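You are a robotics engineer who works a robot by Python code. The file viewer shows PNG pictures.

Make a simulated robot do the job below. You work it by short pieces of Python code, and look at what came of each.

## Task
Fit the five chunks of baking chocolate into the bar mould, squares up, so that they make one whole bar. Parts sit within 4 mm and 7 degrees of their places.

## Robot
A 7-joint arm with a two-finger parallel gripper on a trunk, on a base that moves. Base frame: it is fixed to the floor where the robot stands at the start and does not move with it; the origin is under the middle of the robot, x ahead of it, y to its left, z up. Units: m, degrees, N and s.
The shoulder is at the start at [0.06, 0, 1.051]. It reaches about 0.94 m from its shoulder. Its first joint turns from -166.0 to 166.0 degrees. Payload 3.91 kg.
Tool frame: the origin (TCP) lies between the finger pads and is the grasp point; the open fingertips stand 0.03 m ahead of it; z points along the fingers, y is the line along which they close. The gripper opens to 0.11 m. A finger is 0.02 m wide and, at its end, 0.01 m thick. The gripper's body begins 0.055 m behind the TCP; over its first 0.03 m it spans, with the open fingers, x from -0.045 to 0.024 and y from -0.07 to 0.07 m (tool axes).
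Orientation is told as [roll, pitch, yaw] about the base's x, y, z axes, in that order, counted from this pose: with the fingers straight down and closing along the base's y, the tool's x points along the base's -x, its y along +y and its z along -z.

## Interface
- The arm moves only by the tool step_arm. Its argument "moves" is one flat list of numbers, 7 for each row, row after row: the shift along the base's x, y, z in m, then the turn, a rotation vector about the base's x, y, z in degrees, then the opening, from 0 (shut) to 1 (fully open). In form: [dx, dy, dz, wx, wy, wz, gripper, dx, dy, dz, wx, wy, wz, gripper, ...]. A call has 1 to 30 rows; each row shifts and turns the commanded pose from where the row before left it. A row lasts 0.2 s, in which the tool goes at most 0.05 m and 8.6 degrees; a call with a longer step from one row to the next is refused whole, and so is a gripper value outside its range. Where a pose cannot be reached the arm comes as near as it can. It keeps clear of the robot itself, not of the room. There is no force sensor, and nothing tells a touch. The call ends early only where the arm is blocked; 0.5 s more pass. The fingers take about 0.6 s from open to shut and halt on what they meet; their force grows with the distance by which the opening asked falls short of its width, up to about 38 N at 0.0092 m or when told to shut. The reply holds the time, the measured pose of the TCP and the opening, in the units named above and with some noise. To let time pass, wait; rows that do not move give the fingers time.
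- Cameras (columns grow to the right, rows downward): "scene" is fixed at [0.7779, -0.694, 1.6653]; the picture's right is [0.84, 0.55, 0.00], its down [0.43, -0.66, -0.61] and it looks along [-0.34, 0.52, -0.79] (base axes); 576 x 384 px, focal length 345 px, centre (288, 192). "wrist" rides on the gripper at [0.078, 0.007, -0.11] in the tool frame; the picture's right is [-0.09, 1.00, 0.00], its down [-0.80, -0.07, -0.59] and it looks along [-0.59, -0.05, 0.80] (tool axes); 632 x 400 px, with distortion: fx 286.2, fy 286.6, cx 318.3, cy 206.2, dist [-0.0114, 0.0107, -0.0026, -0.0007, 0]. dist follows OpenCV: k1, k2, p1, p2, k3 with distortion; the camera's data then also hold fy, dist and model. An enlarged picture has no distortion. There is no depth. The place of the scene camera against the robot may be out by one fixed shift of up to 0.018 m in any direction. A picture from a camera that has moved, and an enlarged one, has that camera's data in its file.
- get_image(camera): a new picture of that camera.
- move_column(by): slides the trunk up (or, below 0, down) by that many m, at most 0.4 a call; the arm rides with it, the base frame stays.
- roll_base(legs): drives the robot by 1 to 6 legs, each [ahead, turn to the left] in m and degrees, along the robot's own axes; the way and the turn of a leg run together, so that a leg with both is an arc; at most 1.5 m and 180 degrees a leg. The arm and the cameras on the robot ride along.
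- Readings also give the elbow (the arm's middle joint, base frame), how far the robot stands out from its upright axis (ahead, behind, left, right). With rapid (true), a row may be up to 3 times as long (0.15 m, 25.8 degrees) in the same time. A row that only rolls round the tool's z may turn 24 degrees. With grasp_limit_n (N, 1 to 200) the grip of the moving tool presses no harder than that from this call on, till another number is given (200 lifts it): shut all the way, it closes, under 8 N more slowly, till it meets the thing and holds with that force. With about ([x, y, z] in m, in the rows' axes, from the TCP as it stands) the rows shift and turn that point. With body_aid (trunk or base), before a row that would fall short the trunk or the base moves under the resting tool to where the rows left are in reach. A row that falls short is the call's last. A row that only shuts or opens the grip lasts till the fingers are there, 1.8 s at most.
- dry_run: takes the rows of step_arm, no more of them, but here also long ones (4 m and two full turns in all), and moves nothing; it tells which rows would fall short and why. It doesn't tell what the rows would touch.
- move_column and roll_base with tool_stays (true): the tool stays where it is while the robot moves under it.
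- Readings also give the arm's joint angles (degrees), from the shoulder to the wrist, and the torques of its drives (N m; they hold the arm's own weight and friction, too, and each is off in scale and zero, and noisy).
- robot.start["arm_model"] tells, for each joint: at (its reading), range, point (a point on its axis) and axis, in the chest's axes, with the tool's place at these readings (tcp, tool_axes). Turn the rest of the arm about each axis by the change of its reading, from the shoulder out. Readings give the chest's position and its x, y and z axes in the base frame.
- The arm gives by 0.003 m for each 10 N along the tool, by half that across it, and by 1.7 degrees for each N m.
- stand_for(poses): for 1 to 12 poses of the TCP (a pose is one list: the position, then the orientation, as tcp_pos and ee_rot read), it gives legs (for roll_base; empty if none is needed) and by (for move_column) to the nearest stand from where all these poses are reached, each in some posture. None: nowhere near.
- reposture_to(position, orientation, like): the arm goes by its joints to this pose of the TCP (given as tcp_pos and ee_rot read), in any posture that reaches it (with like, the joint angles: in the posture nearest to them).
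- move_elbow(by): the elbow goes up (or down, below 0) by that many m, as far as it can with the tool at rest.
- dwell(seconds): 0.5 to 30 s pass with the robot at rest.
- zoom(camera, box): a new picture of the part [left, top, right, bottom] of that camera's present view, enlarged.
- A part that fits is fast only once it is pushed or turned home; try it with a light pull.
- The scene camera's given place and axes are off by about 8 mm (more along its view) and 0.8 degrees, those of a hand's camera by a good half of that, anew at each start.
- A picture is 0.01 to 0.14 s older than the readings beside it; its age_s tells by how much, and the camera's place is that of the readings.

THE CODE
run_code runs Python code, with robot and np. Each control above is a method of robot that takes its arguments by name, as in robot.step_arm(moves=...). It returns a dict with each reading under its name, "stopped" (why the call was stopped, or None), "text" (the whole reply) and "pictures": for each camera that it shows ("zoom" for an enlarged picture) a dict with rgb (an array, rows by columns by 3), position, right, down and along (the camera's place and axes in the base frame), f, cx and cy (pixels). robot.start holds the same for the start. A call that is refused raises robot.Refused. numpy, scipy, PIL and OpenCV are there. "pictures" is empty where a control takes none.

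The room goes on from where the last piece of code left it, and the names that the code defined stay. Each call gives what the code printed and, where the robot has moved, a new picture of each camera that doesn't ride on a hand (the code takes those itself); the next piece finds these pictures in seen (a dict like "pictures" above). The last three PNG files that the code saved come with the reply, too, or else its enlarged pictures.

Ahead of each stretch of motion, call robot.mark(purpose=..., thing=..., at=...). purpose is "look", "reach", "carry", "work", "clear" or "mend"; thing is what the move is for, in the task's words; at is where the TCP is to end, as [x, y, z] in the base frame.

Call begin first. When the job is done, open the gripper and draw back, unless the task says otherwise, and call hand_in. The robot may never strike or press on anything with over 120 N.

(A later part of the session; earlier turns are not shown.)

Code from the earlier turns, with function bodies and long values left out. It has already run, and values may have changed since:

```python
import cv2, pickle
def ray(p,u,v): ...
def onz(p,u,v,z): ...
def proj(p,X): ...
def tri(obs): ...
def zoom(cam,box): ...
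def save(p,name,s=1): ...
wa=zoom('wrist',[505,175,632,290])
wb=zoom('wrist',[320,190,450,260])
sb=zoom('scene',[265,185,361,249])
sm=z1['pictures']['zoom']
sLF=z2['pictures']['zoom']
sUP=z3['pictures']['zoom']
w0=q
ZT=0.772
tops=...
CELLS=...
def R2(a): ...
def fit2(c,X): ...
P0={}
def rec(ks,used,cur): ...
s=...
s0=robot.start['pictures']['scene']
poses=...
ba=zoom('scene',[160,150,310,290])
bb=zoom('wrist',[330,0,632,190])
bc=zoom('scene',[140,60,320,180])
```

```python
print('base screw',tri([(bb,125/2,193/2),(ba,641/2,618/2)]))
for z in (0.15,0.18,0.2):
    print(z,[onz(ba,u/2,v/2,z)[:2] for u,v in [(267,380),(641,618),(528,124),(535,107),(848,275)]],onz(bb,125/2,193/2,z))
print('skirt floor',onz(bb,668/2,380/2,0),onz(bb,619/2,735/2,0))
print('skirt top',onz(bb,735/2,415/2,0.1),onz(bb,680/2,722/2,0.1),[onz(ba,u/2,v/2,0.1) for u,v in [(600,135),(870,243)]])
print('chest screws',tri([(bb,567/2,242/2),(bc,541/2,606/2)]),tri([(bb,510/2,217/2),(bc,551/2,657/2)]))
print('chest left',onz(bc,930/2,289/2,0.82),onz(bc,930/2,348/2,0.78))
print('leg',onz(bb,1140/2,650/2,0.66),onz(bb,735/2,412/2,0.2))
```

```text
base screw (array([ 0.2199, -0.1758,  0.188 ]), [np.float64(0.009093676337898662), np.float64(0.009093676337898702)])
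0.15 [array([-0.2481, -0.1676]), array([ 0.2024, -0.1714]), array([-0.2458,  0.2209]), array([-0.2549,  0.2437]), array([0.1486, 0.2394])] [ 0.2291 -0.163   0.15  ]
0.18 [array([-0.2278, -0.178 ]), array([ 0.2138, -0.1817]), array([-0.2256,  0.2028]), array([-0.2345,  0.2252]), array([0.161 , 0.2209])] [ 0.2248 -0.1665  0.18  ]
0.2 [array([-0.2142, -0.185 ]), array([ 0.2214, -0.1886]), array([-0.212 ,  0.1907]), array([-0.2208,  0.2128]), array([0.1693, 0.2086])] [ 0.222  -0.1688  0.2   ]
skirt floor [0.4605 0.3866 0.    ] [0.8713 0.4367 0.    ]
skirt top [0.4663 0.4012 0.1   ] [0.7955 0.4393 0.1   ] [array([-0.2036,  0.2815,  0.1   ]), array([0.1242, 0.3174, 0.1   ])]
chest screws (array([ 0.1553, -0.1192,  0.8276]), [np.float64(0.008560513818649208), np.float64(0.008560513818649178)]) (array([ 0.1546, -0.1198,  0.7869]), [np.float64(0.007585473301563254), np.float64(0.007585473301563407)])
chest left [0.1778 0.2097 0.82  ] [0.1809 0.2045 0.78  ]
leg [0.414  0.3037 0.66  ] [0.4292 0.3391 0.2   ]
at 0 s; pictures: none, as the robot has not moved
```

```python
from scipy.spatial.transform import Rotation as Rot
am=robot.start['arm_model']
def fk(qd):
    Rm=np.eye(3);t=np.zeros(3);pts=[]
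    for i in range(7):
        a=np.array(am['axis'][i]);p=np.array(am['point'][i]);pts.append(Rm@p+t)
        Ri=Rot.from_rotvec(a/np.linalg.norm(a)*np.radians(qd[i]-am['at'][i])).as_matrix()
        t=Rm@(p-Ri@p)+t;Rm=Rm@Ri
    return Rm@np.array(am['tcp'])+t,Rm@np.array(am['tool_axes']).T,pts
for j4 in (2,10,20,30,45,60,125,135,140,147):
    qq=list(am['at']);qq[3]=j4;_,_,pts=fk(qq);print(j4,round(np.linalg.norm(pts[5]-pts[1]),3),end='; ')
print()
def drive(legs,n=12):
    x=y=h=0;out=[]
    for a,t in legs:
        for i in range(n):
            hm=h+t/n/2;x+=a/n*np.cos(np.radians(hm));y+=a/n*np.sin(np.radians(hm));h+=t/n;out.append((x,y,h))
    return out
def clear(legs):
    cw=ct=9
    for x,y,h in drive(legs):
        for c in [(-.25,.21),(.25,.21),(.178,.258),(-.12,.258)]:
            p=R2(h)@c+[x,y];cw=min(cw,(0.295+0.122*p[0]-p[1])*.993)
        for c in [(.178,.258),(.178,-.125)]:
            p=R2(h)@c+[x,y];ct=min(ct,(0.398-0.11*p[1]-p[0])*.994)
    x,y,h=drive(legs)[-1];sh=np.array([x,y])+R2(h)@[.06,0]
    return np.round([x,y,h,cw,ct,np.linalg.norm(sh-[.561,-.583]),np.linalg.norm(sh-[.472,.11])],3)
for legs in ([[.15,0]],[[.14,-10]],[[.11,-15],[.07,22]],[[.11,-18],[.06,20]],[[.10,-18],[.06,12]],[[.09,-20],[.03,0],[.05,22]]): print(legs,clear(legs))
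def dry(B,wps):
    c=np.array(robot.start['tcp_pos']);cy=0;rows=[]
    for x,y,z,yaw in wps:
        p=R2(-B[2])@(np.array([x,y])-B[:2]);n=np.array([*p,z]);yw=yaw-B[2]
        rows+=[*(n-c),0,0,yw-cy,0.5];c=n;cy=yw
    return robot.dry_run(moves=[float(v) for v in rows])['text']
for B in ([.15,0,0],[.1785,-.019,7],[.167,-.025,2],[.158,-.025,-6]):
    print(B,dry(B,[(.55,-.3,1.0,0),(.561,-.583,.87,2),(.561,-.583,.81,2),(.561,-.583,.87,2),(.472,.11,.87,-82),(.472,.11,.81,-82),(.472,.11,.87,-82),(.51,-.29,.87,9),(.51,-.29,.81,9)]))
```

```text
2 0.731; 10 0.734; 20 0.732; 30 0.725; 45 0.703; 60 0.67; 125 0.405; 135 0.35; 140 0.322; 147 0.281; 
[[0.15, 0]] [0.15  0.    0.    0.024 0.041 0.681 0.284]
[[0.14, -10]] [  0.139  -0.012 -10.      0.022   0.015   0.667   0.304]
[[0.11, -15], [0.07, 22]] [ 0.178 -0.019  7.     0.021  0.03   0.656  0.264]
[[0.11, -18], [0.06, 20]] [ 0.167 -0.025  2.     0.021  0.022  0.652  0.279]
[[0.1, -18], [0.06, 12]] [ 0.157 -0.028 -6.     0.02   0.014  0.648  0.293]
[[0.09, -20], [0.03, 0], [0.05, 22]] [ 0.165 -0.034  2.     0.018  0.009  0.646  0.284]
[0.15, 0, 0] would fall short: row 5, 8 (row 5: joint 4 at its end (1 is at the shoulder); short by 0.125 m and 15.0 degrees; another posture of the arm reaches the last pose; with body_aid the robot looks for a place from which the rows are in reach)
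[0.1785, -0.019, 7] would fall short: row 5, 6, 7, 8 (row 5: joint 4 at its end (1 is at the shoulder); short by 0.222 m and 27.0 degrees; another posture of the arm reaches the last pose; with body_aid the robot looks for a place from which the rows are in reach)
[0.167, -0.025, 2] would fall short: row 5, 6, 7, 8 (row 5: joint 4 at its end (1 is at the shoulder); short by 0.199 m and 24.0 degrees; another posture of the arm reaches the last pose; with body_aid the robot looks for a place from which the rows are in reach)
[0.158, -0.025, -6] would fall short: row 5, 6, 8 (row 5: joint 4 at its end (1 is at the shoulder); short by 0.175 m and 21.0 degrees; another posture of the arm reaches the last pose; with body_aid the robot looks for a place from which the rows are in reach)
at 0 s; pictures: scene
```

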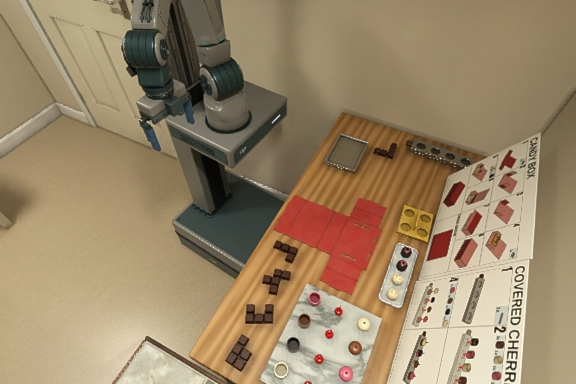

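```python
def clear(legs):
    cw=ct=9
    for x,y,h in drive(legs):
        for c in [(-.25,.21),(.25,.21)]:
            p=R2(h)@c+[x,y];cw=min(cw,(0.295+0.122*p[0]-p[1])*.993)
        for c in [(.178,.258),(.178,-.125)]:
            p=R2(h)@c+[x,y];ct=min(ct,(0.398-0.11*p[1]-p[0])*.994)
    x,y,h=drive(legs)[-1];sh=np.array([x,y])+R2(h)@[.06,0]
    return np.round([x,y,h,cw,ct,np.linalg.norm(sh-[.561,-.583]),np.linalg.norm(sh-[.472,.11])],3)
for legs in ([[.11,0]],[[.10,-10]],[[.11,-10]],[[.09,-12]],[[.10,-14]]):
    c=clear(legs);print(legs,c)
    print('  ',dry(c[:3],[(.52,-.15,1.0,0),(.592,.218,.87,9),(.592,.218,.803,9),(.51,.17,.85,97),(.51,.17,.803,97),(.56,-.05,.87,60),(.55,-.413,.85,20),(.55,-.413,.803,20),(.56,-.05,.87,60),(.47,.15,.803,97),(.56,-.05,.87,60),(.562,-.495,.87,-57),(.562,-.495,.803,-57),(.56,-.1,.87,-70),(.47,.135,.803,-82),(.56,-.1,.87,-50),(.561,-.583,.87,2),(.561,-.583,.803,2),(.561,-.583,.87,2),(.56,-.1,.87,-50),(.472,.11,.87,-82),(.472,.11,.803,-82),(.472,.11,.87,-82),(.56,-.1,.87,-40),(.53,-.29,.803,9)]))
```

```text
[[0.11, 0]] [0.11  0.    0.    0.055 0.081 0.702 0.321]
Traceback (most recent call last):
  File "code12", line 12, in <module>
    print('  ',dry(c[:3],[(.52,-.15,1.0,0),(.592,.218,.87,9),(.592,.218,.803,9),(.51,.17,.85,97),(.51,.17,.803,97),(.56,-.05,.87,60),(.55,-.413,.85,20),(.55,-.413,.803,20),(.56,-.05,.87,60),(.47,.15,.803,97),(.56,-.05,.87,60),(.562,-.495,.87,-57),(.562,-.495,.803,-57),(.56,-.1,.87,-70),(.47,.135,.803,-82),(.56,-.1,.87,-50),(.561,-.583,.87,2),(.561,-.583,.803,2),(.561,-.583,.87,2),(.56,-.1,.87,-50),(.472,.11,.87,-82),(.472,.11,.803,-82),(.472,.11,.87,-82),(.56,-.1,.87,-40),(.53,-.29,.803,9)]))
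               ~~~^^^^^^^^^^^^^^^^^^^^^^^^^^^^^^^^^^^^^^^^^^^^^^^^^^^^^^^^^^^^^^^^^^^^^^^^^^^^^^^^^^^^^^^^^^^^^^^^^^^^^^^^^^^^^^^^^^^^^^^^^^^^^^^^^^^^^^^^^^^^^^^^^^^^^^^^^^^^^^^^^^^^^^^^^^^^^^^^^^^^^^^^^^^^^^^^^^^^^^^^^^^^^^^^^^^^^^^^^^^^^^^^^^^^^^^^^^^^^^^^^^^^^^^^^^^^^^^^^^^^^^^^^^^^^^^^^^^^^^^^^^^^^^^^^^^^^^^^^^^^^^^^^^^^^^^^^^^^^^^^^^^^^^^^^^^^^^^^^^^^^^^^^^^^^^^^^^^^^^^^^^^^^^^^^^^^^^^^^^^^^^^^^^^^^^^^^^^^^^^^^^^^^^^^^^^^^^^^^^^^^^^^^^^^^^^^^^^^^^^^^^^^^^^^^^^^^^^^^^^^^^^^^^^^^^^^^^^^^^
  File "code11", line 34, in dry
    return robot.dry_run(moves=[float(v) for v in rows])['text']
           ~~~~~~~~~~~~~^^^^^^^^^^^^^^^^^^^^^^^^^^^^^^^^
Refused: row 17 goes too far
at 0 s; pictures: scene
```

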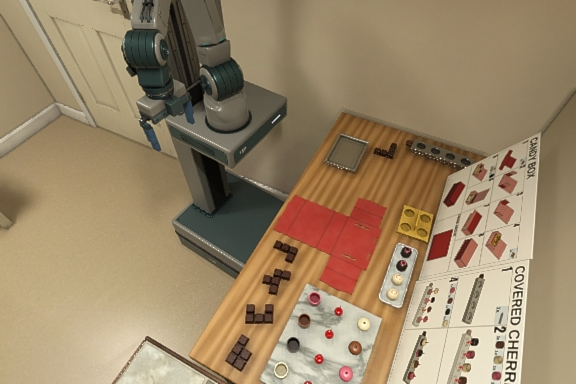

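```python
for legs in ([[.11,0]],[[.10,-10]],[[.11,-10]],[[.09,-12]],[[.10,-14]]):
    c=clear(legs);print(legs,c)
    print('  ',dry(c[:3],[(.52,-.15,1.0,0),(.592,.218,.87,9),(.592,.218,.803,9),(.51,.17,.85,97),(.51,.17,.803,97),(.56,-.05,.87,60),(.55,-.413,.85,20),(.55,-.413,.803,20),(.56,-.05,.87,60),(.47,.15,.803,97),(.56,-.05,.87,60),(.562,-.495,.87,-57),(.562,-.495,.803,-57)]))
    print('  ',dry(c[:3],[(.56,-.2,.87,-70),(.47,.135,.803,-82),(.56,-.1,.87,-50),(.561,-.583,.87,2),(.561,-.583,.803,2),(.561,-.583,.87,2),(.56,-.1,.87,-50),(.472,.11,.87,-82),(.472,.11,.803,-82),(.472,.11,.87,-82),(.56,-.1,.87,-40),(.53,-.29,.803,9)]))
```

```text
[[0.11, 0]] [0.11  0.    0.    0.055 0.081 0.702 0.321]
   every row is in reach
   every row is in reach
[[0.1, -10]] [  0.099  -0.009 -10.      0.04    0.054   0.693   0.339]
   every row is in reach
   every row is in reach
[[0.11, -10]] [  0.109  -0.01  -10.      0.042   0.045   0.686   0.33 ]
   every row is in reach
   every row is in reach
[[0.09, -12]] [  0.089  -0.009 -12.      0.033   0.058   0.697   0.35 ]
   every row is in reach
   every row is in reach
[[0.1, -14]] [  0.099  -0.012 -14.      0.031   0.042   0.687   0.343]
   every row is in reach
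   every row is in reach
at 0 s; pictures: scene
```

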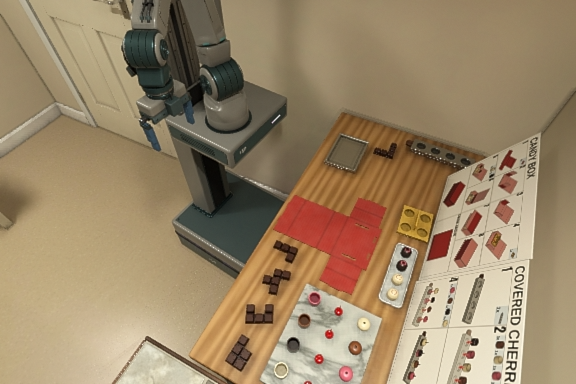

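```python
robot.mark(purpose='reach',thing='V-shaped chunk of chocolate',at=[0.592,0.218,0.81])
r=robot.roll_base(legs=[[0.105,-10]]);print(r['text'])
```

```text
t: 1.4
tcp_pos: [0.2047, -0.3248, 1.1107]
ee_rot: [-0.1, 0.0, -10.0]
opening: 0.11
joint angles: [18.1, -14.2, -46.2, 124.7, -11.2, 65.7, -58.7]
joint torques: [-0.19, -1.81, 1.96, -7.6, 0.02, -0.02, 0.06]
elbow: [0.0893, -0.011, 1.4271]
trunk travel left (down, up): [-0.496, 0.114]
robot x, y, heading: [0.1063, -0.008, -9.7]
stands out: [0.256, 0.257, 0.258, 0.364]
chest position: [0.103, -0.009, 1.0517]
chest axes: [[0.9848, -0.1735, -0.0002], [0.1735, 0.9848, 0.0], [0.0002, -0.0001, 1.0]]
at 1 s; pictures: scene
```

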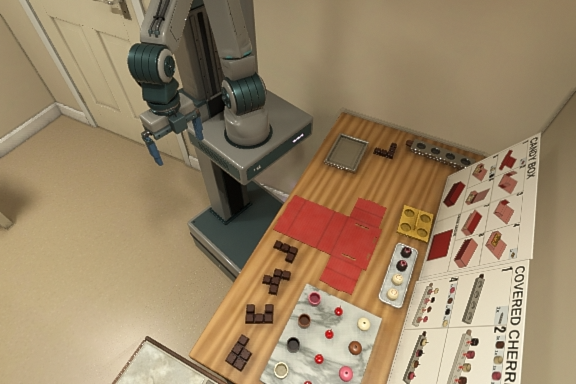

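```python
from scipy.interpolate import CubicSpline, PchipInterpolator
CMD={'p':np.array(r['tcp_pos'],float),'yaw':-10.0,'g':1.0}
def rows_for(wps,g=None,vmax=0.04,wmax=7.5,gspan=(0,1),nmin=2):
    W=np.array([[*CMD['p'],CMD['yaw']]]+[list(w) for w in wps],float)
    d=np.maximum(np.linalg.norm(np.diff(W[:,:3],axis=0),axis=1)/vmax,np.abs(np.diff(W[:,3]))/wmax)+1e-6
    t=np.r_[0,np.cumsum(d)];sp=PchipInterpolator(t,W) if len(W)>2 else (lambda x:W[0]+np.outer(x/t[-1],W[1]-W[0]))
    tt=np.linspace(0,t[-1],600);Q=sp(tt)
    c=np.r_[0,np.cumsum(np.maximum(np.linalg.norm(np.diff(Q[:,:3],axis=0),axis=1)/vmax,np.abs(np.diff(Q[:,3]))/wmax)+1e-9)]
    n=max(nmin,int(np.ceil(c[-1]))+2)
    v=np.minimum(1,np.minimum(np.arange(1,n+1),np.arange(n,0,-1))/3.0);u=np.r_[0,np.cumsum(v)]/v.sum()
    Q=sp(np.interp(u*c[-1],c,tt));D=np.diff(Q,axis=0)
    g1=CMD['g'] if g is None else g
    f=np.clip((u[1:]-gspan[0])/(gspan[1]-gspan[0]),0,1)
    return [[*D[i,:3],0,0,D[i,3],CMD['g']+(g1-CMD['g'])*f[i]] for i in range(n)],W[-1],g1
LOG=[]
def send(rows,**kw):
    global last
    assert len(rows)<=30,len(rows)
    last=robot.step_arm(moves=[float(v) for r_ in rows for v in r_],**kw)
    a=np.array(rows);CMD['p']=CMD['p']+a[:,:3].sum(0);CMD['yaw']+=a[:,5].sum();CMD['g']=a[-1,6]
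    print('stopped',last['stopped'],'t',last['t'],'tcp',last['tcp_pos'],last['ee_rot'],'open',last['opening'],'| cmd',CMD['p'],round(CMD['yaw'],2))
    print('  q',last['joint angles'],'tq',last['joint torques'],'elbow',last['elbow'],'chest',last['chest position'])
    return last
def go(wps,g=None,kw={},**k):
    rows,_,_=rows_for(wps,g,**k);return send(rows,**kw)
PICS={}
def wpic(name,box=None):
    rr=robot.get_image(camera='wrist') if box is None else robot.zoom(camera='wrist',box=[int(b) for b in box])
    p=rr['pictures']['wrist' if box is None else 'zoom'];p['tcp']=rr.get('tcp_pos');p['rot']=rr.get('ee_rot');p['open']=rr.get('opening');p['cmd']=(CMD['p'].copy(),CMD['yaw']);PICS[name]=p;return p
robot.mark(purpose='reach',thing='V-shaped chunk of chocolate',at=[0.592,0.218,0.81])
go([(0.45,-0.24,1.04,-3),(0.555,0.07,0.95,6)],g=0.5)
p=wpic('a1');save(p,'a.png',2);print({k:v for k,v in p.items() if k!='rgb'})
```

```text
stopped None t 5.6 tcp [0.5552, 0.0679, 0.9492] [0.0, 0.1, 5.7] open 0.055 | cmd [0.555 0.07  0.95 ] 6.0
  q [-28.6, 17.8, -6.9, 123.0, 3.6, 39.5, 3.6] tq [0.18, -14.3, 0.1, -6.02, 0.12, -0.08, 0.01] elbow [0.3087, 0.0248, 1.4048] chest [0.1029, -0.0088, 1.0517]
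{'position': array([0.4781, 0.0674, 1.0594]), 'right': array([-0.0131,  0.9999,  0.0018]), 'down': array([0.8059, 0.0095, 0.5919]), 'along': array([ 0.5919,  0.0092, -0.806 ]), 'f': 286.2, 'cx': 318.3, 'cy': 206.2, 'fy': 286.6, 'dist': array([-0.0114,  0.0107, -0.0026, -0.0007,  0.    ]), 'model': 'radial', 'age_s': 0.094, 'tcp': None, 'rot': None, 'open': None, 'cmd': (array([0.555, 0.07 , 0.95 ]), np.float64(6.0))}
at 6 s; pictures: scene, a.png
```

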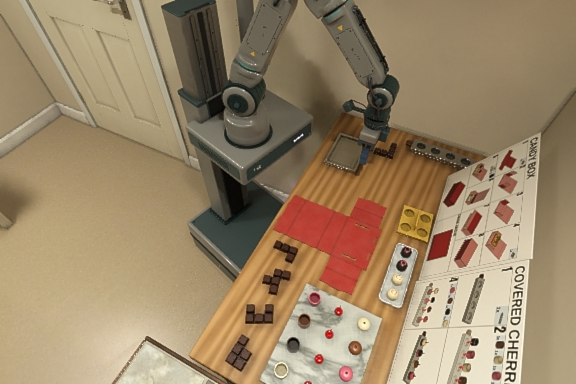

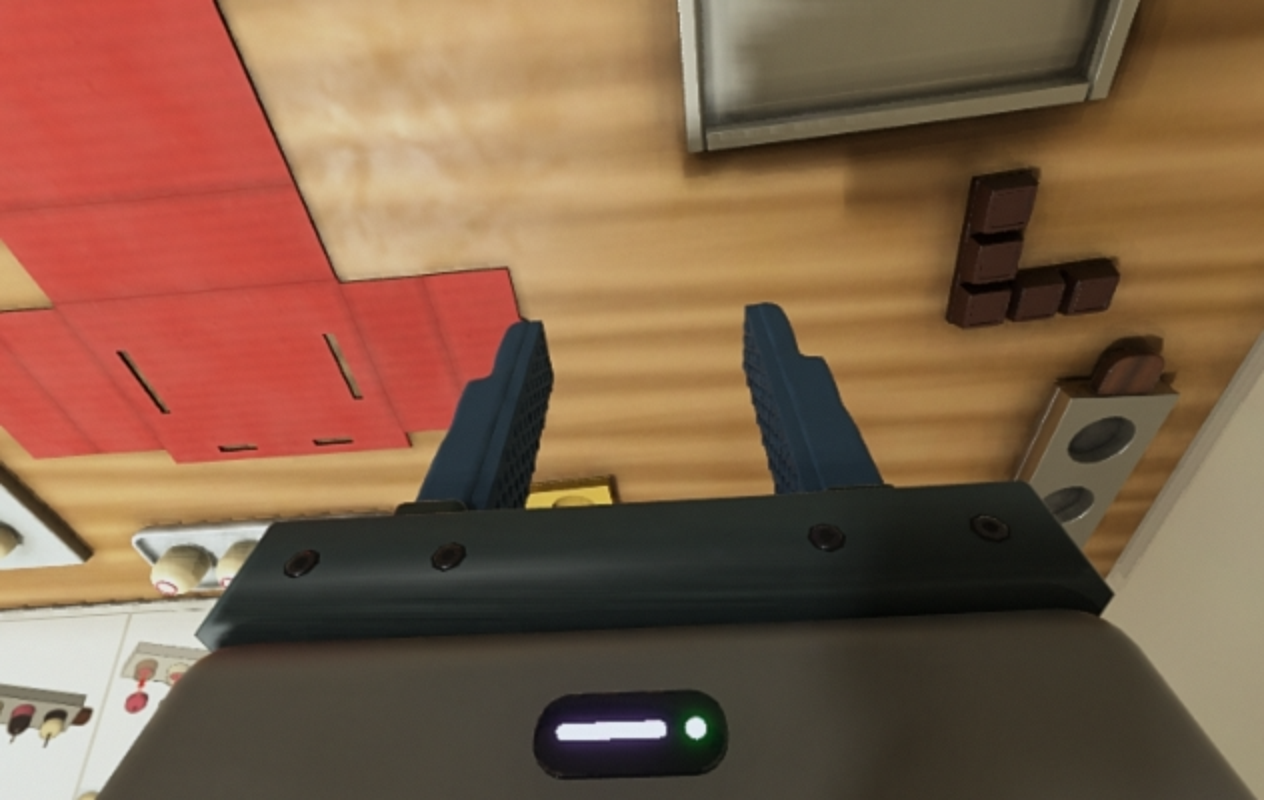

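```python
for i in range(4):
    rr=robot.get_image(camera='wrist');pp=rr['pictures']['wrist'];print(pp['position'],pp['right'],pp['along'],list(rr.keys()))
p=wpic('a1V',[455,75,581,175]);save(p,'a.png',2)
p=wpic('a1M',[330,0,580,110]);save(p,'b.png',2)
p=wpic('a1F',[225,125,425,225]);save(p,'c.png',2)
_=wpic('a1C',[40,80,270,240])
```

```text
[0.4781 0.0674 1.0594] [-0.0131  0.9999  0.0018] [ 0.5919  0.0092 -0.806 ] ['stopped', 'text', 'taken', 'pictures']
[0.4781 0.0674 1.0594] [-0.0131  0.9999  0.0018] [ 0.5919  0.0092 -0.806 ] ['stopped', 'text', 'taken', 'pictures']
[0.4781 0.0674 1.0594] [-0.0131  0.9999  0.0018] [ 0.5919  0.0092 -0.806 ] ['stopped', 'text', 'taken', 'pictures']
[0.4781 0.0674 1.0594] [-0.0131  0.9999  0.0018] [ 0.5919  0.0092 -0.806 ] ['stopped', 'text', 'taken', 'pictures']
at 6 s; pictures: a.png, b.png, c.png
```

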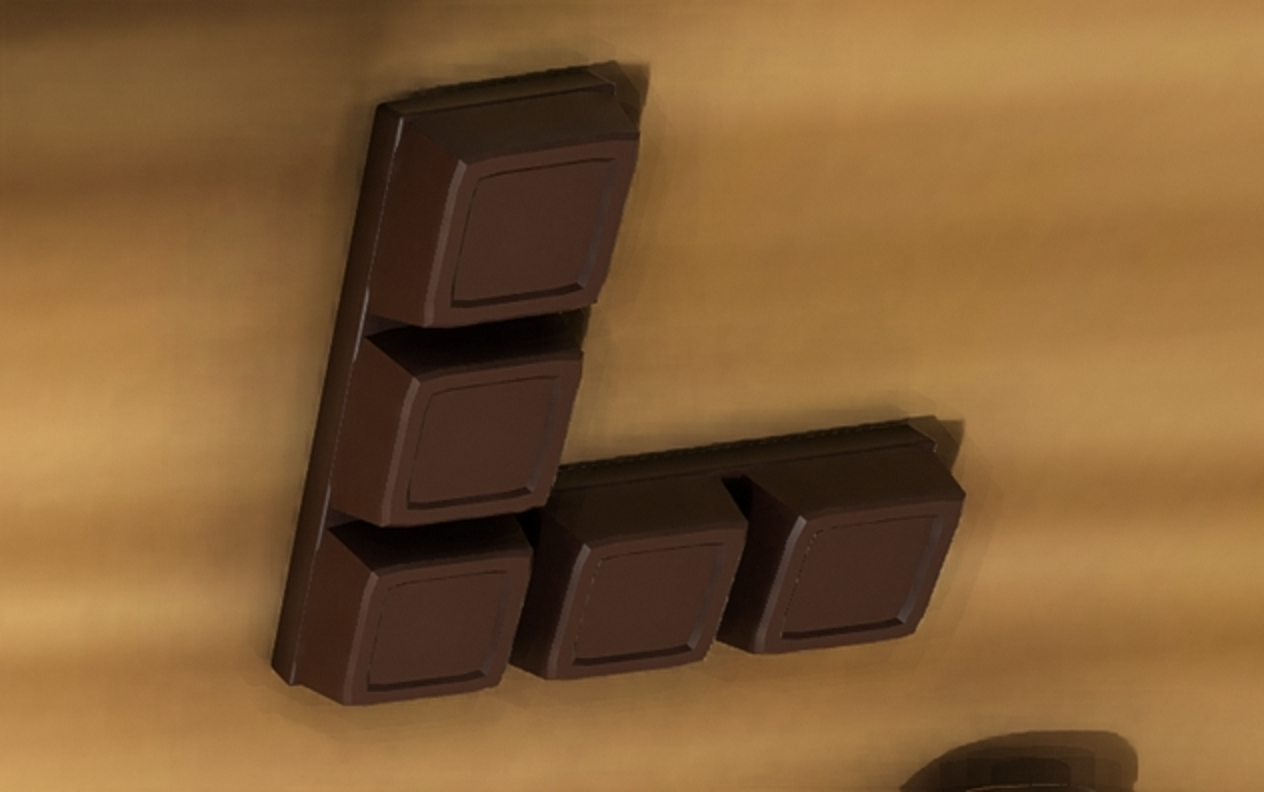

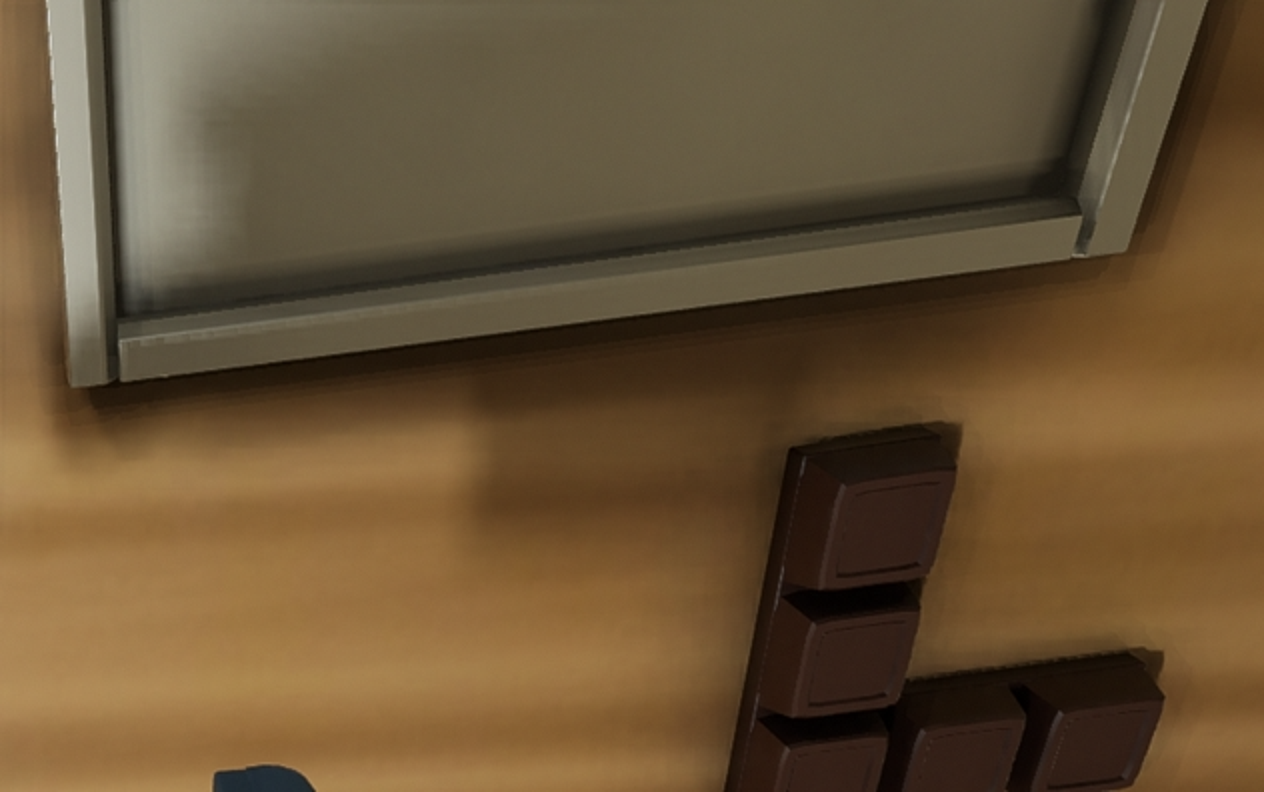

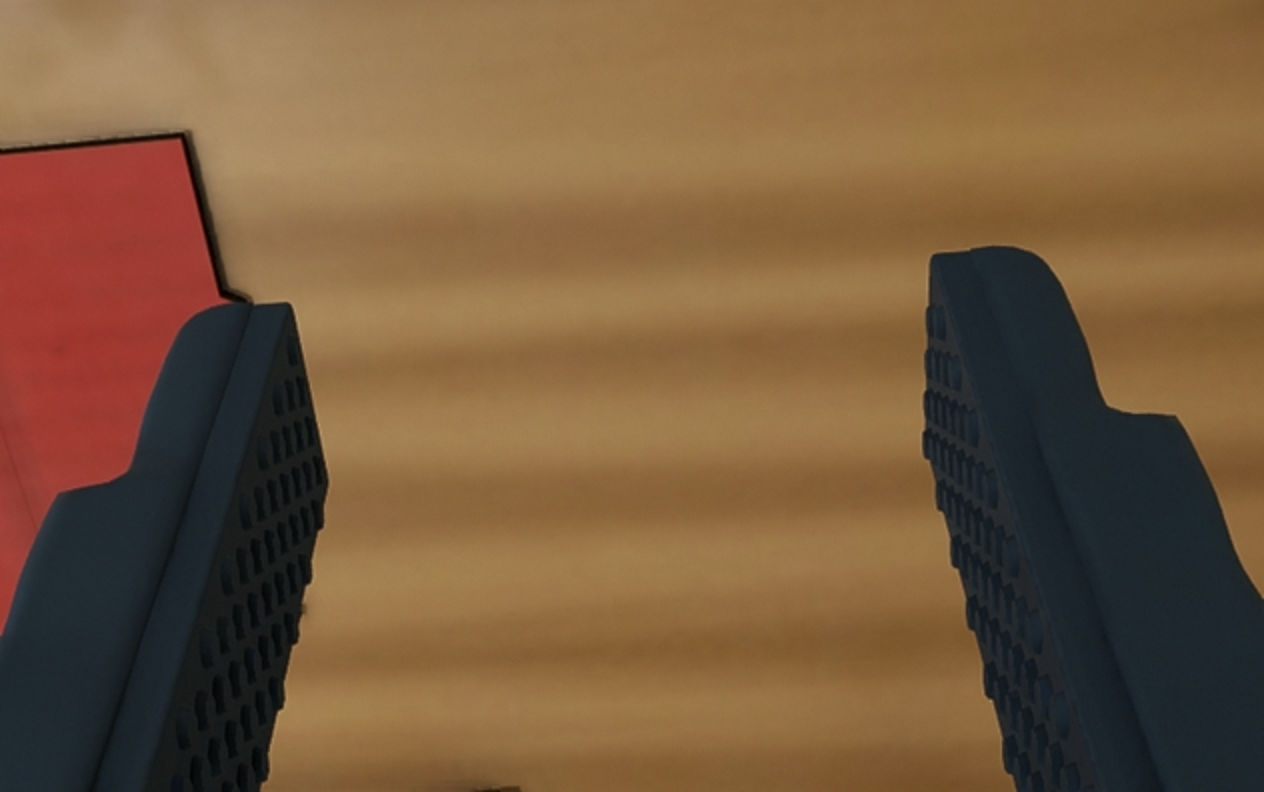

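```python
a=PICS['a1V']
print(tri([(a,272/2,665/2),(wa,755/2,645/2)]),tri([(a,378/2,106/2),(wa,817/2,495/2)]),tri([(a,272/2,665/2),(sm,473,254)]))
for z in (0.785,0.79,0.795):
    X=np.array([onz(a,u/2,v/2,z) for u,v in [(534,228),(484,440),(439,628),(648,602),(860,576)]]);print(z,fit2(CELLS['V'],X[:,:2]))
for n,(u,v) in {'L near':(290,303),'R near':(932,254),'L far':(328,483),'R far':(926,445)}.items():
    print(n,Rot.from_euler('z',-5.7,degrees=True).apply(onz(PICS['a1F'],u/2,v/2,0.9492-0.03)-np.array([0.5552,0.0679,0.9492])))
```

```text
(array([0.6068, 0.224 , 0.8029]), [np.float64(0.0006349066329607463), np.float64(0.0006349066329605097)]) (array([0.54  , 0.2139, 0.802 ]), [np.float64(0.0008619224735951575), np.float64(0.0008619224735952814)]) (array([0.6268, 0.2458, 0.7519]), [np.float64(0.008269185599603128), np.float64(0.008269185599603076)])
0.785 (array([0.5581, 0.2464]), np.float64(9.044705389203381), np.float64(0.026564611393911787), np.float64(0.00013542498902296973))
0.79 (array([0.5566, 0.2432]), np.float64(9.044705389203399), np.float64(0.026080562352477518), np.float64(0.00013295733251750264))
0.795 (array([0.5552, 0.2399]), np.float64(9.044705389203422), np.float64(0.025596513311043248), np.float64(0.0001304896760118135))
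L near [-0.0071 -0.0245 -0.03  ]
R near [-0.0069  0.0305 -0.03  ]
L far [ 0.0114 -0.0244 -0.03  ]
R far [ 0.0121  0.0305 -0.03  ]
at 6 s; pictures: none, as the robot has not moved
```

```python
go([(0.577,0.19,0.915,8.5),(0.583,0.228,0.88,9)],g=0.45)
PICS['a1']['meas']=([0.5552,0.0679,0.9492],[0.0,0.1,5.7])
p=wpic('a2');save(p,'a.png',2);print({k:v for k,v in p.items() if k!='rgb'})
```

```text
stopped None t 7.5 tcp [0.5834, 0.2272, 0.8813] [-0.1, 0.2, 9.0] open 0.05 | cmd [0.583 0.228 0.88 ] 9.0
  q [-43.9, 34.9, -4.7, 108.3, 4.6, 37.2, 17.4] tq [0.07, -19.24, -0.03, -5.51, 0.12, -0.09, 0.02] elbow [0.3721, 0.1189, 1.3432] chest [0.1029, -0.0089, 1.0522]
{'position': array([0.5057, 0.2202, 0.9908]), 'right': array([-0.0667,  0.9978, -0.    ]), 'down': array([0.8043, 0.0538, 0.5918]), 'along': array([ 0.5904,  0.0394, -0.8061]), 'f': 286.2, 'cx': 318.3, 'cy': 206.2, 'fy': 286.6, 'dist': array([-0.0114,  0.0107, -0.0026, -0.0007,  0.    ]), 'model': 'radial', 'age_s': 0.105, 'tcp': None, 'rot': None, 'open': None, 'cmd': (array([0.583, 0.228, 0.88 ]), np.float64(9.000000000000002))}
at 7 s; pictures: scene, a.png
```

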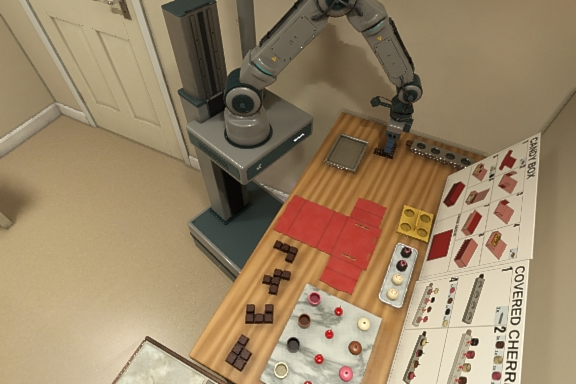

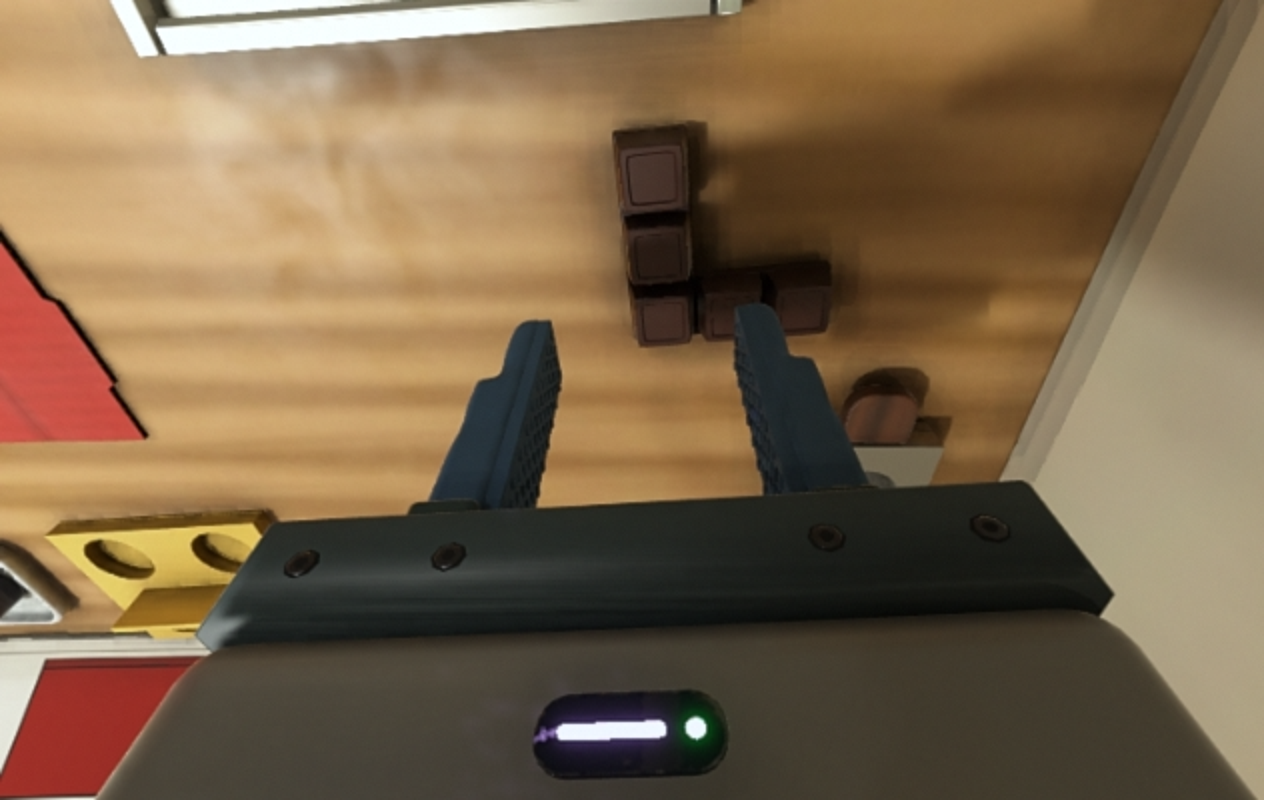

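```python
p=wpic('a2V',[265,55,455,180]);save(p,'a.png',2)
p=wpic('a2M',[45,0,385,100]);save(p,'b.png',2)
p=wpic('a2F',[250,135,400,230]);save(p,'c.png',2)
_=wpic('a2C',[0,100,190,230])
sV=zoom('scene',[345,105,441,169])
```

```text
at 7 s; pictures: a.png, b.png, c.png
```

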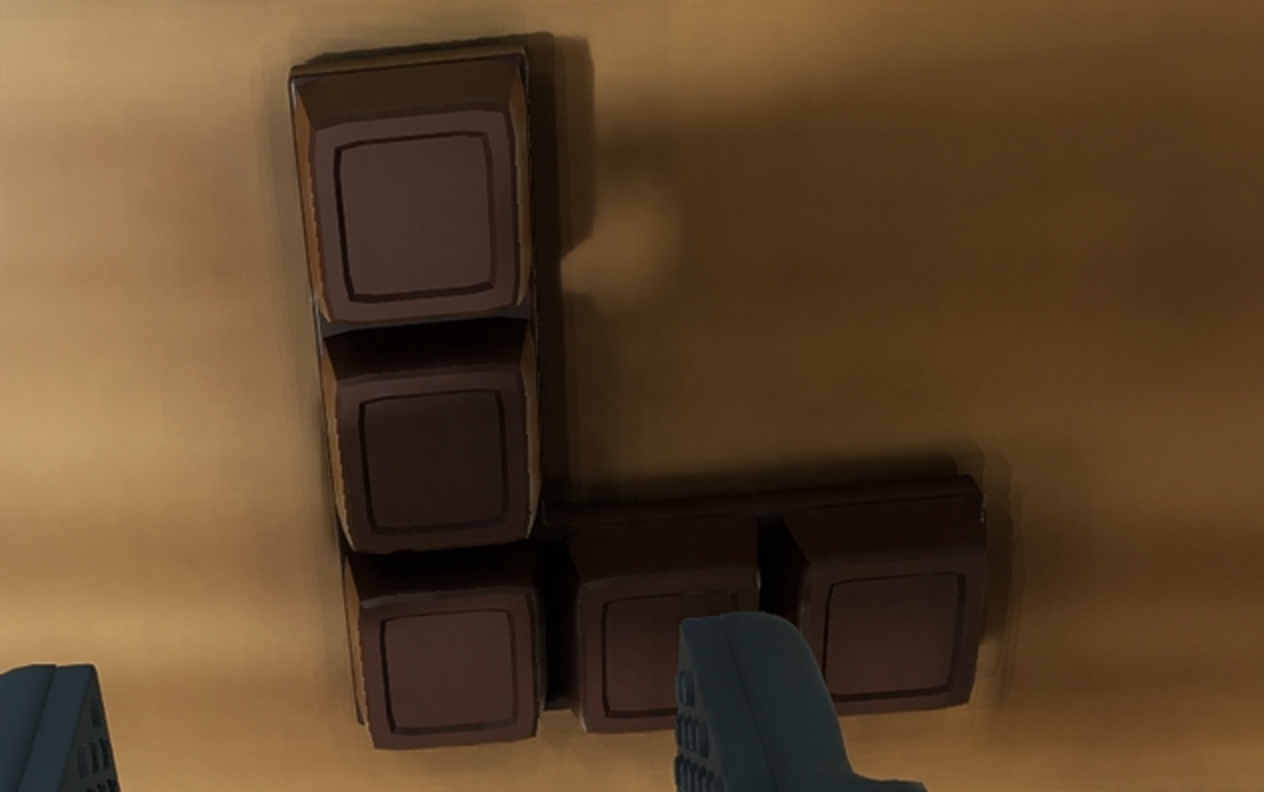

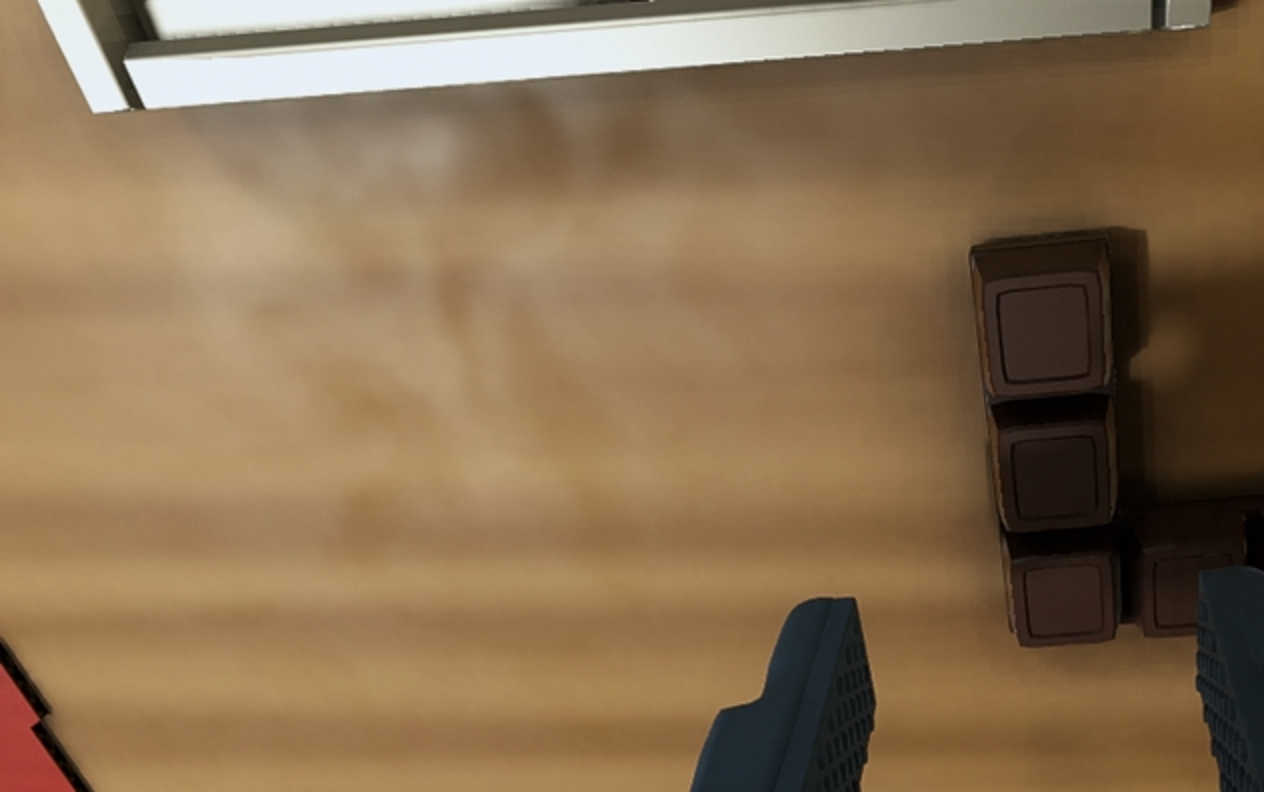

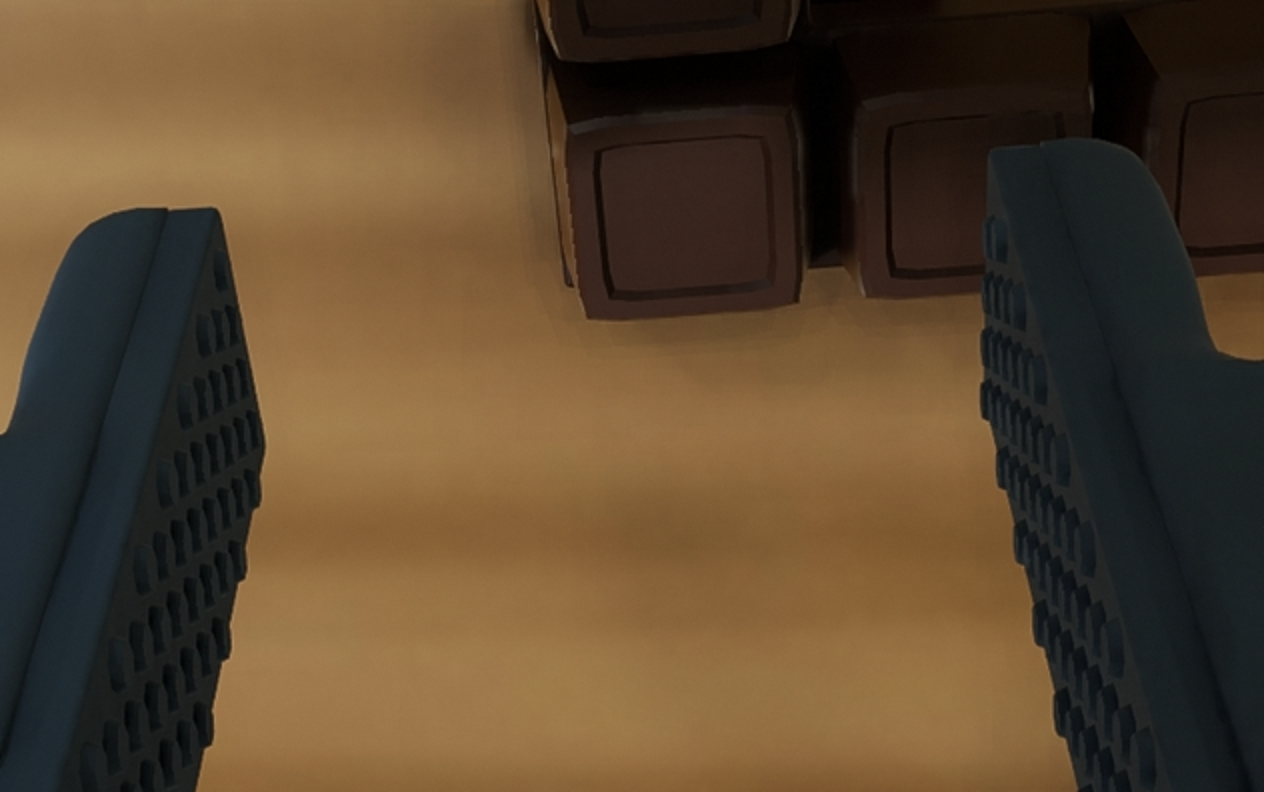

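```python
from scipy.optimize import least_squares
def toolR(rot): return Rot.from_euler('xyz',rot,degrees=True).as_matrix()@np.diag([-1.,1,-1])
def camR(p): return np.stack([p['right'],p['down'],p['along']],1)
def ortho(M): U,_,Vt=np.linalg.svd(M);return U@Vt
# nominal hand-eye from readings
HE=[]
for p,(t_,r_) in ((w0,([0.1545,-0.2942,1.1116],[0,0,-0.1])),(PICS['a1'],([0.5552,0.0679,0.9492],[0,0.1,5.7])),(PICS['a2'],([0.5834,0.2272,0.8813],[-0.1,0.2,9.0]))):
    Rt=toolR(r_);HE.append((Rt.T@(p['position']-t_),Rt.T@camR(p)));print(HE[-1][0],HE[-1][1].T.ravel())
HEp=np.mean([h[0] for h in HE],0);HER=ortho(np.mean([h[1] for h in HE],0))
def toolpose(p):
    Rt=ortho(camR(p))@HER.T;return p['position']-Rt@HEp,Rt
def corr(p,he,dv=np.zeros(6)):
    t,Rt=toolpose(p);Rt=Rot.from_rotvec(np.radians(dv[3:])).as_matrix()@Rt;t=t+dv[:3]
    Rc=Rt@Rot.from_rotvec(np.radians(he[3:])).as_matrix()@HER
    o=dict(p);o.update(position=t+Rt@(HEp+he[:3]),right=Rc[:,0],down=Rc[:,1],along=Rc[:,2],T=t,Rt=Rt);return o
def corrS(p,sc):
    Rc=Rot.from_rotvec(np.radians(sc[3:])).as_matrix()@ortho(camR(p))
    o=dict(p);o.update(position=p['position']+sc[:3],right=Rc[:,0],down=Rc[:,1],along=Rc[:,2]);return o
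PICS.update(wa=wa,wb=wb,w0=w0,sm=sm,sb=sb,sLF=sLF,sUP=sUP)
def cen(q):
    q=[np.array([*x,1.]) for x in q];c=np.cross(np.cross(q[0],q[2]),np.cross(q[1],q[3]));return c[:2]/c[2]
OBS=[] # pic, view, kind, args, u,v (2x px), sigma(2x px)
def ob(pic,kind,arg,uv,sig=2.): OBS.append((pic,kind,arg,np.array(uv,float)/2,sig/2))
for c,q in zip(CELLS['V'],[[(478,178),(617,158),(589,291),(451,307)],[(428,393),(561,374),(535,493),(406,510)],[(385,586),(514,569),(491,677),(367,692)],[(601,560),(729,542),(697,651),(572,666)],[(815,533),(941,514),(904,625),(780,640)]]): ob('a1V','top',('V',c),cen(q))
for c,q in zip([(0,0),(1,0),(2,0),(2,2)],[[(333,143),(488,131),(497,289),(346,303)],[(358,398),(501,389),(509,520),(369,535)],[(379,616),(513,608),(517,723),(388,736)],[(831,582),(967,571),(952,694),(821,704)]]): ob('a2V','top',('V',c),cen(q))
for pic,c,d,uv in [('a1V',(2,0),(1,-1),(272,665)),('a1V',(0,0),(-1,-1),(378,106)),('a2V',(0,0),(-1,-1),(291,68)),('a2V',(2,2),(-1,1),(972,477)),('a1V',(2,2),(-1,1),(905,424)),('wa',(2,0),(1,-1),(755,645)),('wa',(0,0),(-1,-1),(817,495)),('sm',(2,0),(1,-1),(947,507)),('sm',(0,0),(-1,-1),(725,440))]: ob(pic,'bot',('V',c,d),uv,3)
for k,(p,pts) in tops.items():
    for c,uv in zip(CELLS[k],pts): ob({'V':'sm','L':'sLF','F':'sLF','U':'sUP','P':'sUP'}[k],'top',(k,c),uv,2)
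ob('wb','top',('L',(0,0)),(174,545),3)
for pic,d,uv in [('a1M',(1,-1),(70,387)),('a1M',(1,1),(1128,252)),('a2M',(1,-1),(93,112)),('a2M',(1,1),(1208,26)),('wa',(-1,1),(1197,125)),('wa',(1,1),(1027,444)),('wa',(-1,-1),(505,233)),('sm',(-1,1),(344,204)),('sm',(1,1),(681,309)),('sm',(1,-1),(519,645)),('sm',(-1,-1),(166,526))]: ob(pic,'mo',d,uv,2.5)
for n,uvw,uvs in (('c1',(355,323),(97,533)),('c2',(381,484),(252,596)),('c3',(1119,380),(497,177))): ob('wb','card',n,uvw,3);ob('sb','card',n,uvs,3)
ob('a1F','card','c4',(182,138),3);ob('sb','card','c4',(1125,148),3)
for pic,op,pts in (('a1F',0.055,[(290,303),(932,254),(328,483)]),('a2F',0.0495,[(217,207),(989,149),(266,443)])):
    for d,uv in zip([(1,-1),(1,1),(-1,-1)],pts): ob(pic,'fin',(d,op),uv,4)
for d,uv in zip([(1,-1),(1,1),(-1,-1)],[(445,328),(845,298),(463,381)]): ob('w0','fin',(d,0.11),uv,2)
def view(pic): return 'S' if pic[0]=='s' else ('w0' if pic[0]=='w' else pic[:2])
PAR={'he':(np.zeros(6),[.003]*3+[.45]*3),'sc':(np.zeros(6),[.012]*3+[.7]*3),'zt':([0.775],[.05]),'s':([0.024],[.003]),'H':([0.018],[.01]),'hb':([0.0117],[.002]),
 'mo':([0.48,0.15,7.5],[.1,.1,10]),'md':([0.057,0.08,0.015],[.02,.02,.01]),'fin':([0.01,0.0,0.03],[.0006,.0005,.0007])}
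for k in CELLS: PAR[k]=([*P0[k][0],P0[k][1]],[.1,.1,10])
for n,x in (('c1',(.44,-.248)),('c2',(.483,-.243)),('c3',(.466,-.093)),('c4',(.6,-.01))): PAR[n]=(x,[.1,.1])
def point(kind,arg,X,cam):
    zt=X['zt'][0];s=X['s'][0]
    if kind=='top': k,c=arg;return np.r_[X[k][:2]+R2(X[k][2])@(np.array(c)*s),zt+X['H'][0]]
    if kind=='bot': k,c,d=arg;return np.r_[X[k][:2]+R2(X[k][2])@(np.array(c)*s+np.array(d)*X['hb'][0]),zt]
    if kind=='mo': return np.r_[X['mo'][:2]+R2(X['mo'][2])@(np.array(arg)*X['md'][:2]),zt+X['md'][2]]
    if kind=='card': return np.r_[X[arg],zt+0.0015]
    if kind=='fin': d,op=arg;f=X['fin'];return cam['T']+cam['Rt']@[d[0]*f[0],d[1]*(op/2+f[1]),f[2]]
def cam_of(pic,X):
    v=view(pic);return corrS(PICS[pic],X['sc']) if v=='S' else corr(PICS[pic],X['he'],X.get('v'+v,np.zeros(6)))
def solve(verbose=True):
    global X
    for o in OBS:
        v=view(o[0])
        if v!='S' and 'v'+v not in PAR: PAR['v'+v]=(np.zeros(6),[.002]*2+[.001]+[.15]*2+[.3] if v=='w0' else [.0005]*3+[.1]*3)
    keys=list(PAR);x0=np.concatenate([np.array(PAR[k][0],float) for k in keys]);sg=np.concatenate([PAR[k][1] for k in keys]);ix=np.cumsum([0]+[len(PAR[k][0]) for k in keys])
    un=lambda x:{k:x[ix[i]:ix[i+1]] for i,k in enumerate(keys)}
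    def res(y):
        X=un(x0+y*sg);cams={n:cam_of(n,X) for n in {o[0] for o in OBS}}
        return np.concatenate([(proj(cams[pic],point(kind,arg,X,cams[pic]))[0]+PXO-uv)/sig for pic,kind,arg,uv,sig in OBS]+[y])
    r_=least_squares(res,np.zeros(len(x0)),loss='soft_l1',f_scale=2.);X=un(x0+r_.x*sg);SD=un(np.sqrt(np.diag(np.linalg.inv(r_.jac.T@r_.jac)))*sg)
    if verbose:
        for k in keys: print(k,X[k],'+-',SD[k])
    e=r_.fun[:2*len(OBS)].reshape(-1,2);print('rms',np.sqrt((e**2).mean()))
    for o,ee in zip(OBS,e):
        if np.abs(ee).max()>2: print('  big',o[:3],ee)
PXO=0.
solve()
```

```text
[ 0.0769  0.0074 -0.1101] [-0.0864  0.9963 -0.0008 -0.8009 -0.07   -0.5947 -0.5925 -0.0508  0.804 ]
[ 0.077   0.0072 -0.1101] [-0.0863  0.9963 -0.002  -0.8018 -0.0706 -0.5933 -0.5913 -0.0496  0.805 ]
[ 0.0782  0.0051 -0.1092] [-0.0902  0.9959 -0.0021 -0.8007 -0.0737 -0.5945 -0.5921 -0.052   0.8041]
he [ 0.0037 -0.0011 -0.0021  0.4818 -0.1763 -0.1617] +- [0.001  0.0004 0.0015 0.1387 0.2062 0.1547]
sc [-0.0136  0.0023  0.0096  0.6974  0.4451  0.0286] +- [0.0057 0.0033 0.0055 0.2207 0.2824 0.1958]
zt [0.7988] +- [0.0018]
s [0.0239] +- [0.0001]
H [0.0154] +- [0.0003]
hb [0.0111] +- [0.0001]
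mo [0.4611 0.1574 7.7641] +- [0.0009 0.0006 0.1817]
md [0.0559 0.0798 0.0155] +- [0.0003 0.0003 0.0006]
fin [0.0094 0.0005 0.0301] +- [0.0002 0.0003 0.0007]
V [0.5477 0.2252 9.3934] +- [0.001  0.0005 0.2008]
L [ 0.4665 -0.2859  8.7621] +- [0.0018 0.0013 0.6491]
F [ 0.5233 -0.3814 20.1533] +- [0.0021 0.0015 0.5393]
U [ 0.5244 -0.4979 33.1477] +- [0.0024 0.0019 0.581 ]
P [ 0.5444 -0.5952  2.513 ] +- [0.0027 0.0023 0.6156]
c1 [ 0.422  -0.2476] +- [0.0017 0.0012]
c2 [ 0.4647 -0.2423] +- [0.0018 0.0012]
c3 [ 0.448  -0.0969] +- [0.0014 0.001 ]
c4 [0.5834 0.0038] +- [0.0012 0.0008]
va1 [-0.0001 -0.0002  0.0004  0.0575 -0.0214 -0.0433] +- [0.0004 0.0004 0.0005 0.0943 0.0947 0.0854]
va2 [ 0.0001  0.0001 -0.0003 -0.0308  0.0073  0.0624] +- [0.0004 0.0005 0.0005 0.0969 0.0984 0.0908]
vw0 [ 0.001   0.0005 -0.0002 -0.1007  0.0054 -0.0431] +- [0.0017 0.0016 0.0009 0.13   0.1331 0.1421]
rms 0.4498049112111251
at 7 s; pictures: none, as the robot has not moved
```

```python
for i in range(3):
    rr=robot.dwell(seconds=0.5);pp=robot.get_image(camera='wrist')['pictures']['wrist']
    t_,R_=toolpose(pp);print(rr['tcp_pos'],rr['ee_rot'],rr['opening'],'|',pp['position'],t_,Rot.from_matrix(R_@np.diag([-1.,1,-1])).as_euler('xyz',degrees=True))
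    print(np.abs(pp['rgb'].astype(int)-PICS['a2']['rgb']).mean(), cv2.phaseCorrelate(pp['rgb'][:150,200:450].mean(2),PICS['a2']['rgb'][:150,200:450].mean(2)))
```

```text
[0.5833, 0.2269, 0.8814] [-0.1, 0.2, 8.9] 0.05 | [0.5056 0.2198 0.9908] [0.5828 0.2251 0.8808] [-0.0447  0.1626  8.8411]
4.22242220464135 ((-0.6766226325057545, -0.1825679002954672), 0.9059355082155537)
[0.5833, 0.2269, 0.8814] [-0.1, 0.2, 8.9] 0.05 | [0.5056 0.2198 0.9909] [0.5828 0.2251 0.8809] [-0.0447  0.1626  8.8411]
5.4546875 ((-0.8190838715390925, -0.19528891898124812), 0.8881068648043619)
[0.5833, 0.2269, 0.8814] [-0.1, 0.2, 8.9] 0.05 | [0.5056 0.2198 0.9909] [0.5827 0.2251 0.8809] [-0.0495  0.1655  8.8395]
2.5727215189873416 ((-0.8096350495005993, -0.179928251996202), 0.8937403476576701)
at 9 s; pictures: scene
```

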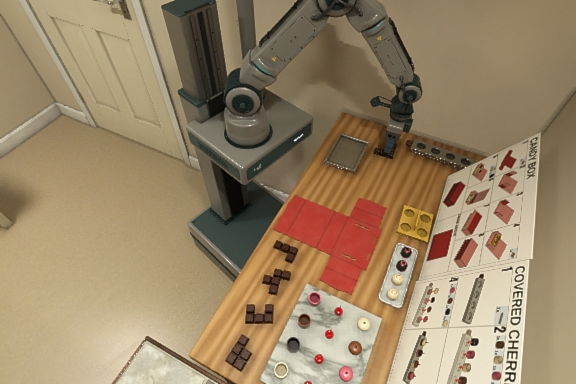

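```python
old=PICS['a2V'];p=wpic('a3V',[265,55,455,180])
print(old['position'],p['position'],old['right'],p['right'],old['f'],old['cx'],old['cy'])
sh=cv2.phaseCorrelate(p['rgb'][:260,100:300].mean(2),old['rgb'][:260,100:300].mean(2));print(sh)
from scipy.ndimage import map_coordinates, gaussian_filter
def rect(cam,c,ang,z,half,res,gray=False):
    n=int(round(half/res));g=np.arange(-n,n+1)*res;a,b=np.meshgrid(g,-g)
    xy=np.stack([a.ravel(),b.ravel()],1)@R2(ang).T+c
    uv=proj(cam,np.c_[xy,np.full(len(xy),z)]).reshape(2*n+1,2*n+1,2).astype(np.float32)-0.0
    return cv2.remap(cam['rgb'],uv[...,0],uv[...,1],cv2.INTER_CUBIC)
def gam(im,g=0.55): return (255*(im/255.)**g).astype(np.uint8)
ims=[]
for n in ('a1V','a2V'):
    cam=cam_of(n,X);row=[]
    for c in CELLS['V']:
        P=point('top',('V',c),X,cam);row.append(gam(rect(cam,P[:2],X['V'][2],P[2],0.0125,0.0001)))
    ims.append(np.hstack(row))
save(np.vstack(ims),'a.png')
```

```text
[0.5057 0.2202 0.9908] [0.5056 0.2198 0.9909] [-0.0667  0.9978 -0.    ] [-0.0665  0.9978  0.0005] 907.9 183.0 478.3
((-3.364125882806647, -0.38423212640361726), 0.6710619115561299)
at 9 s; pictures: a.png
```

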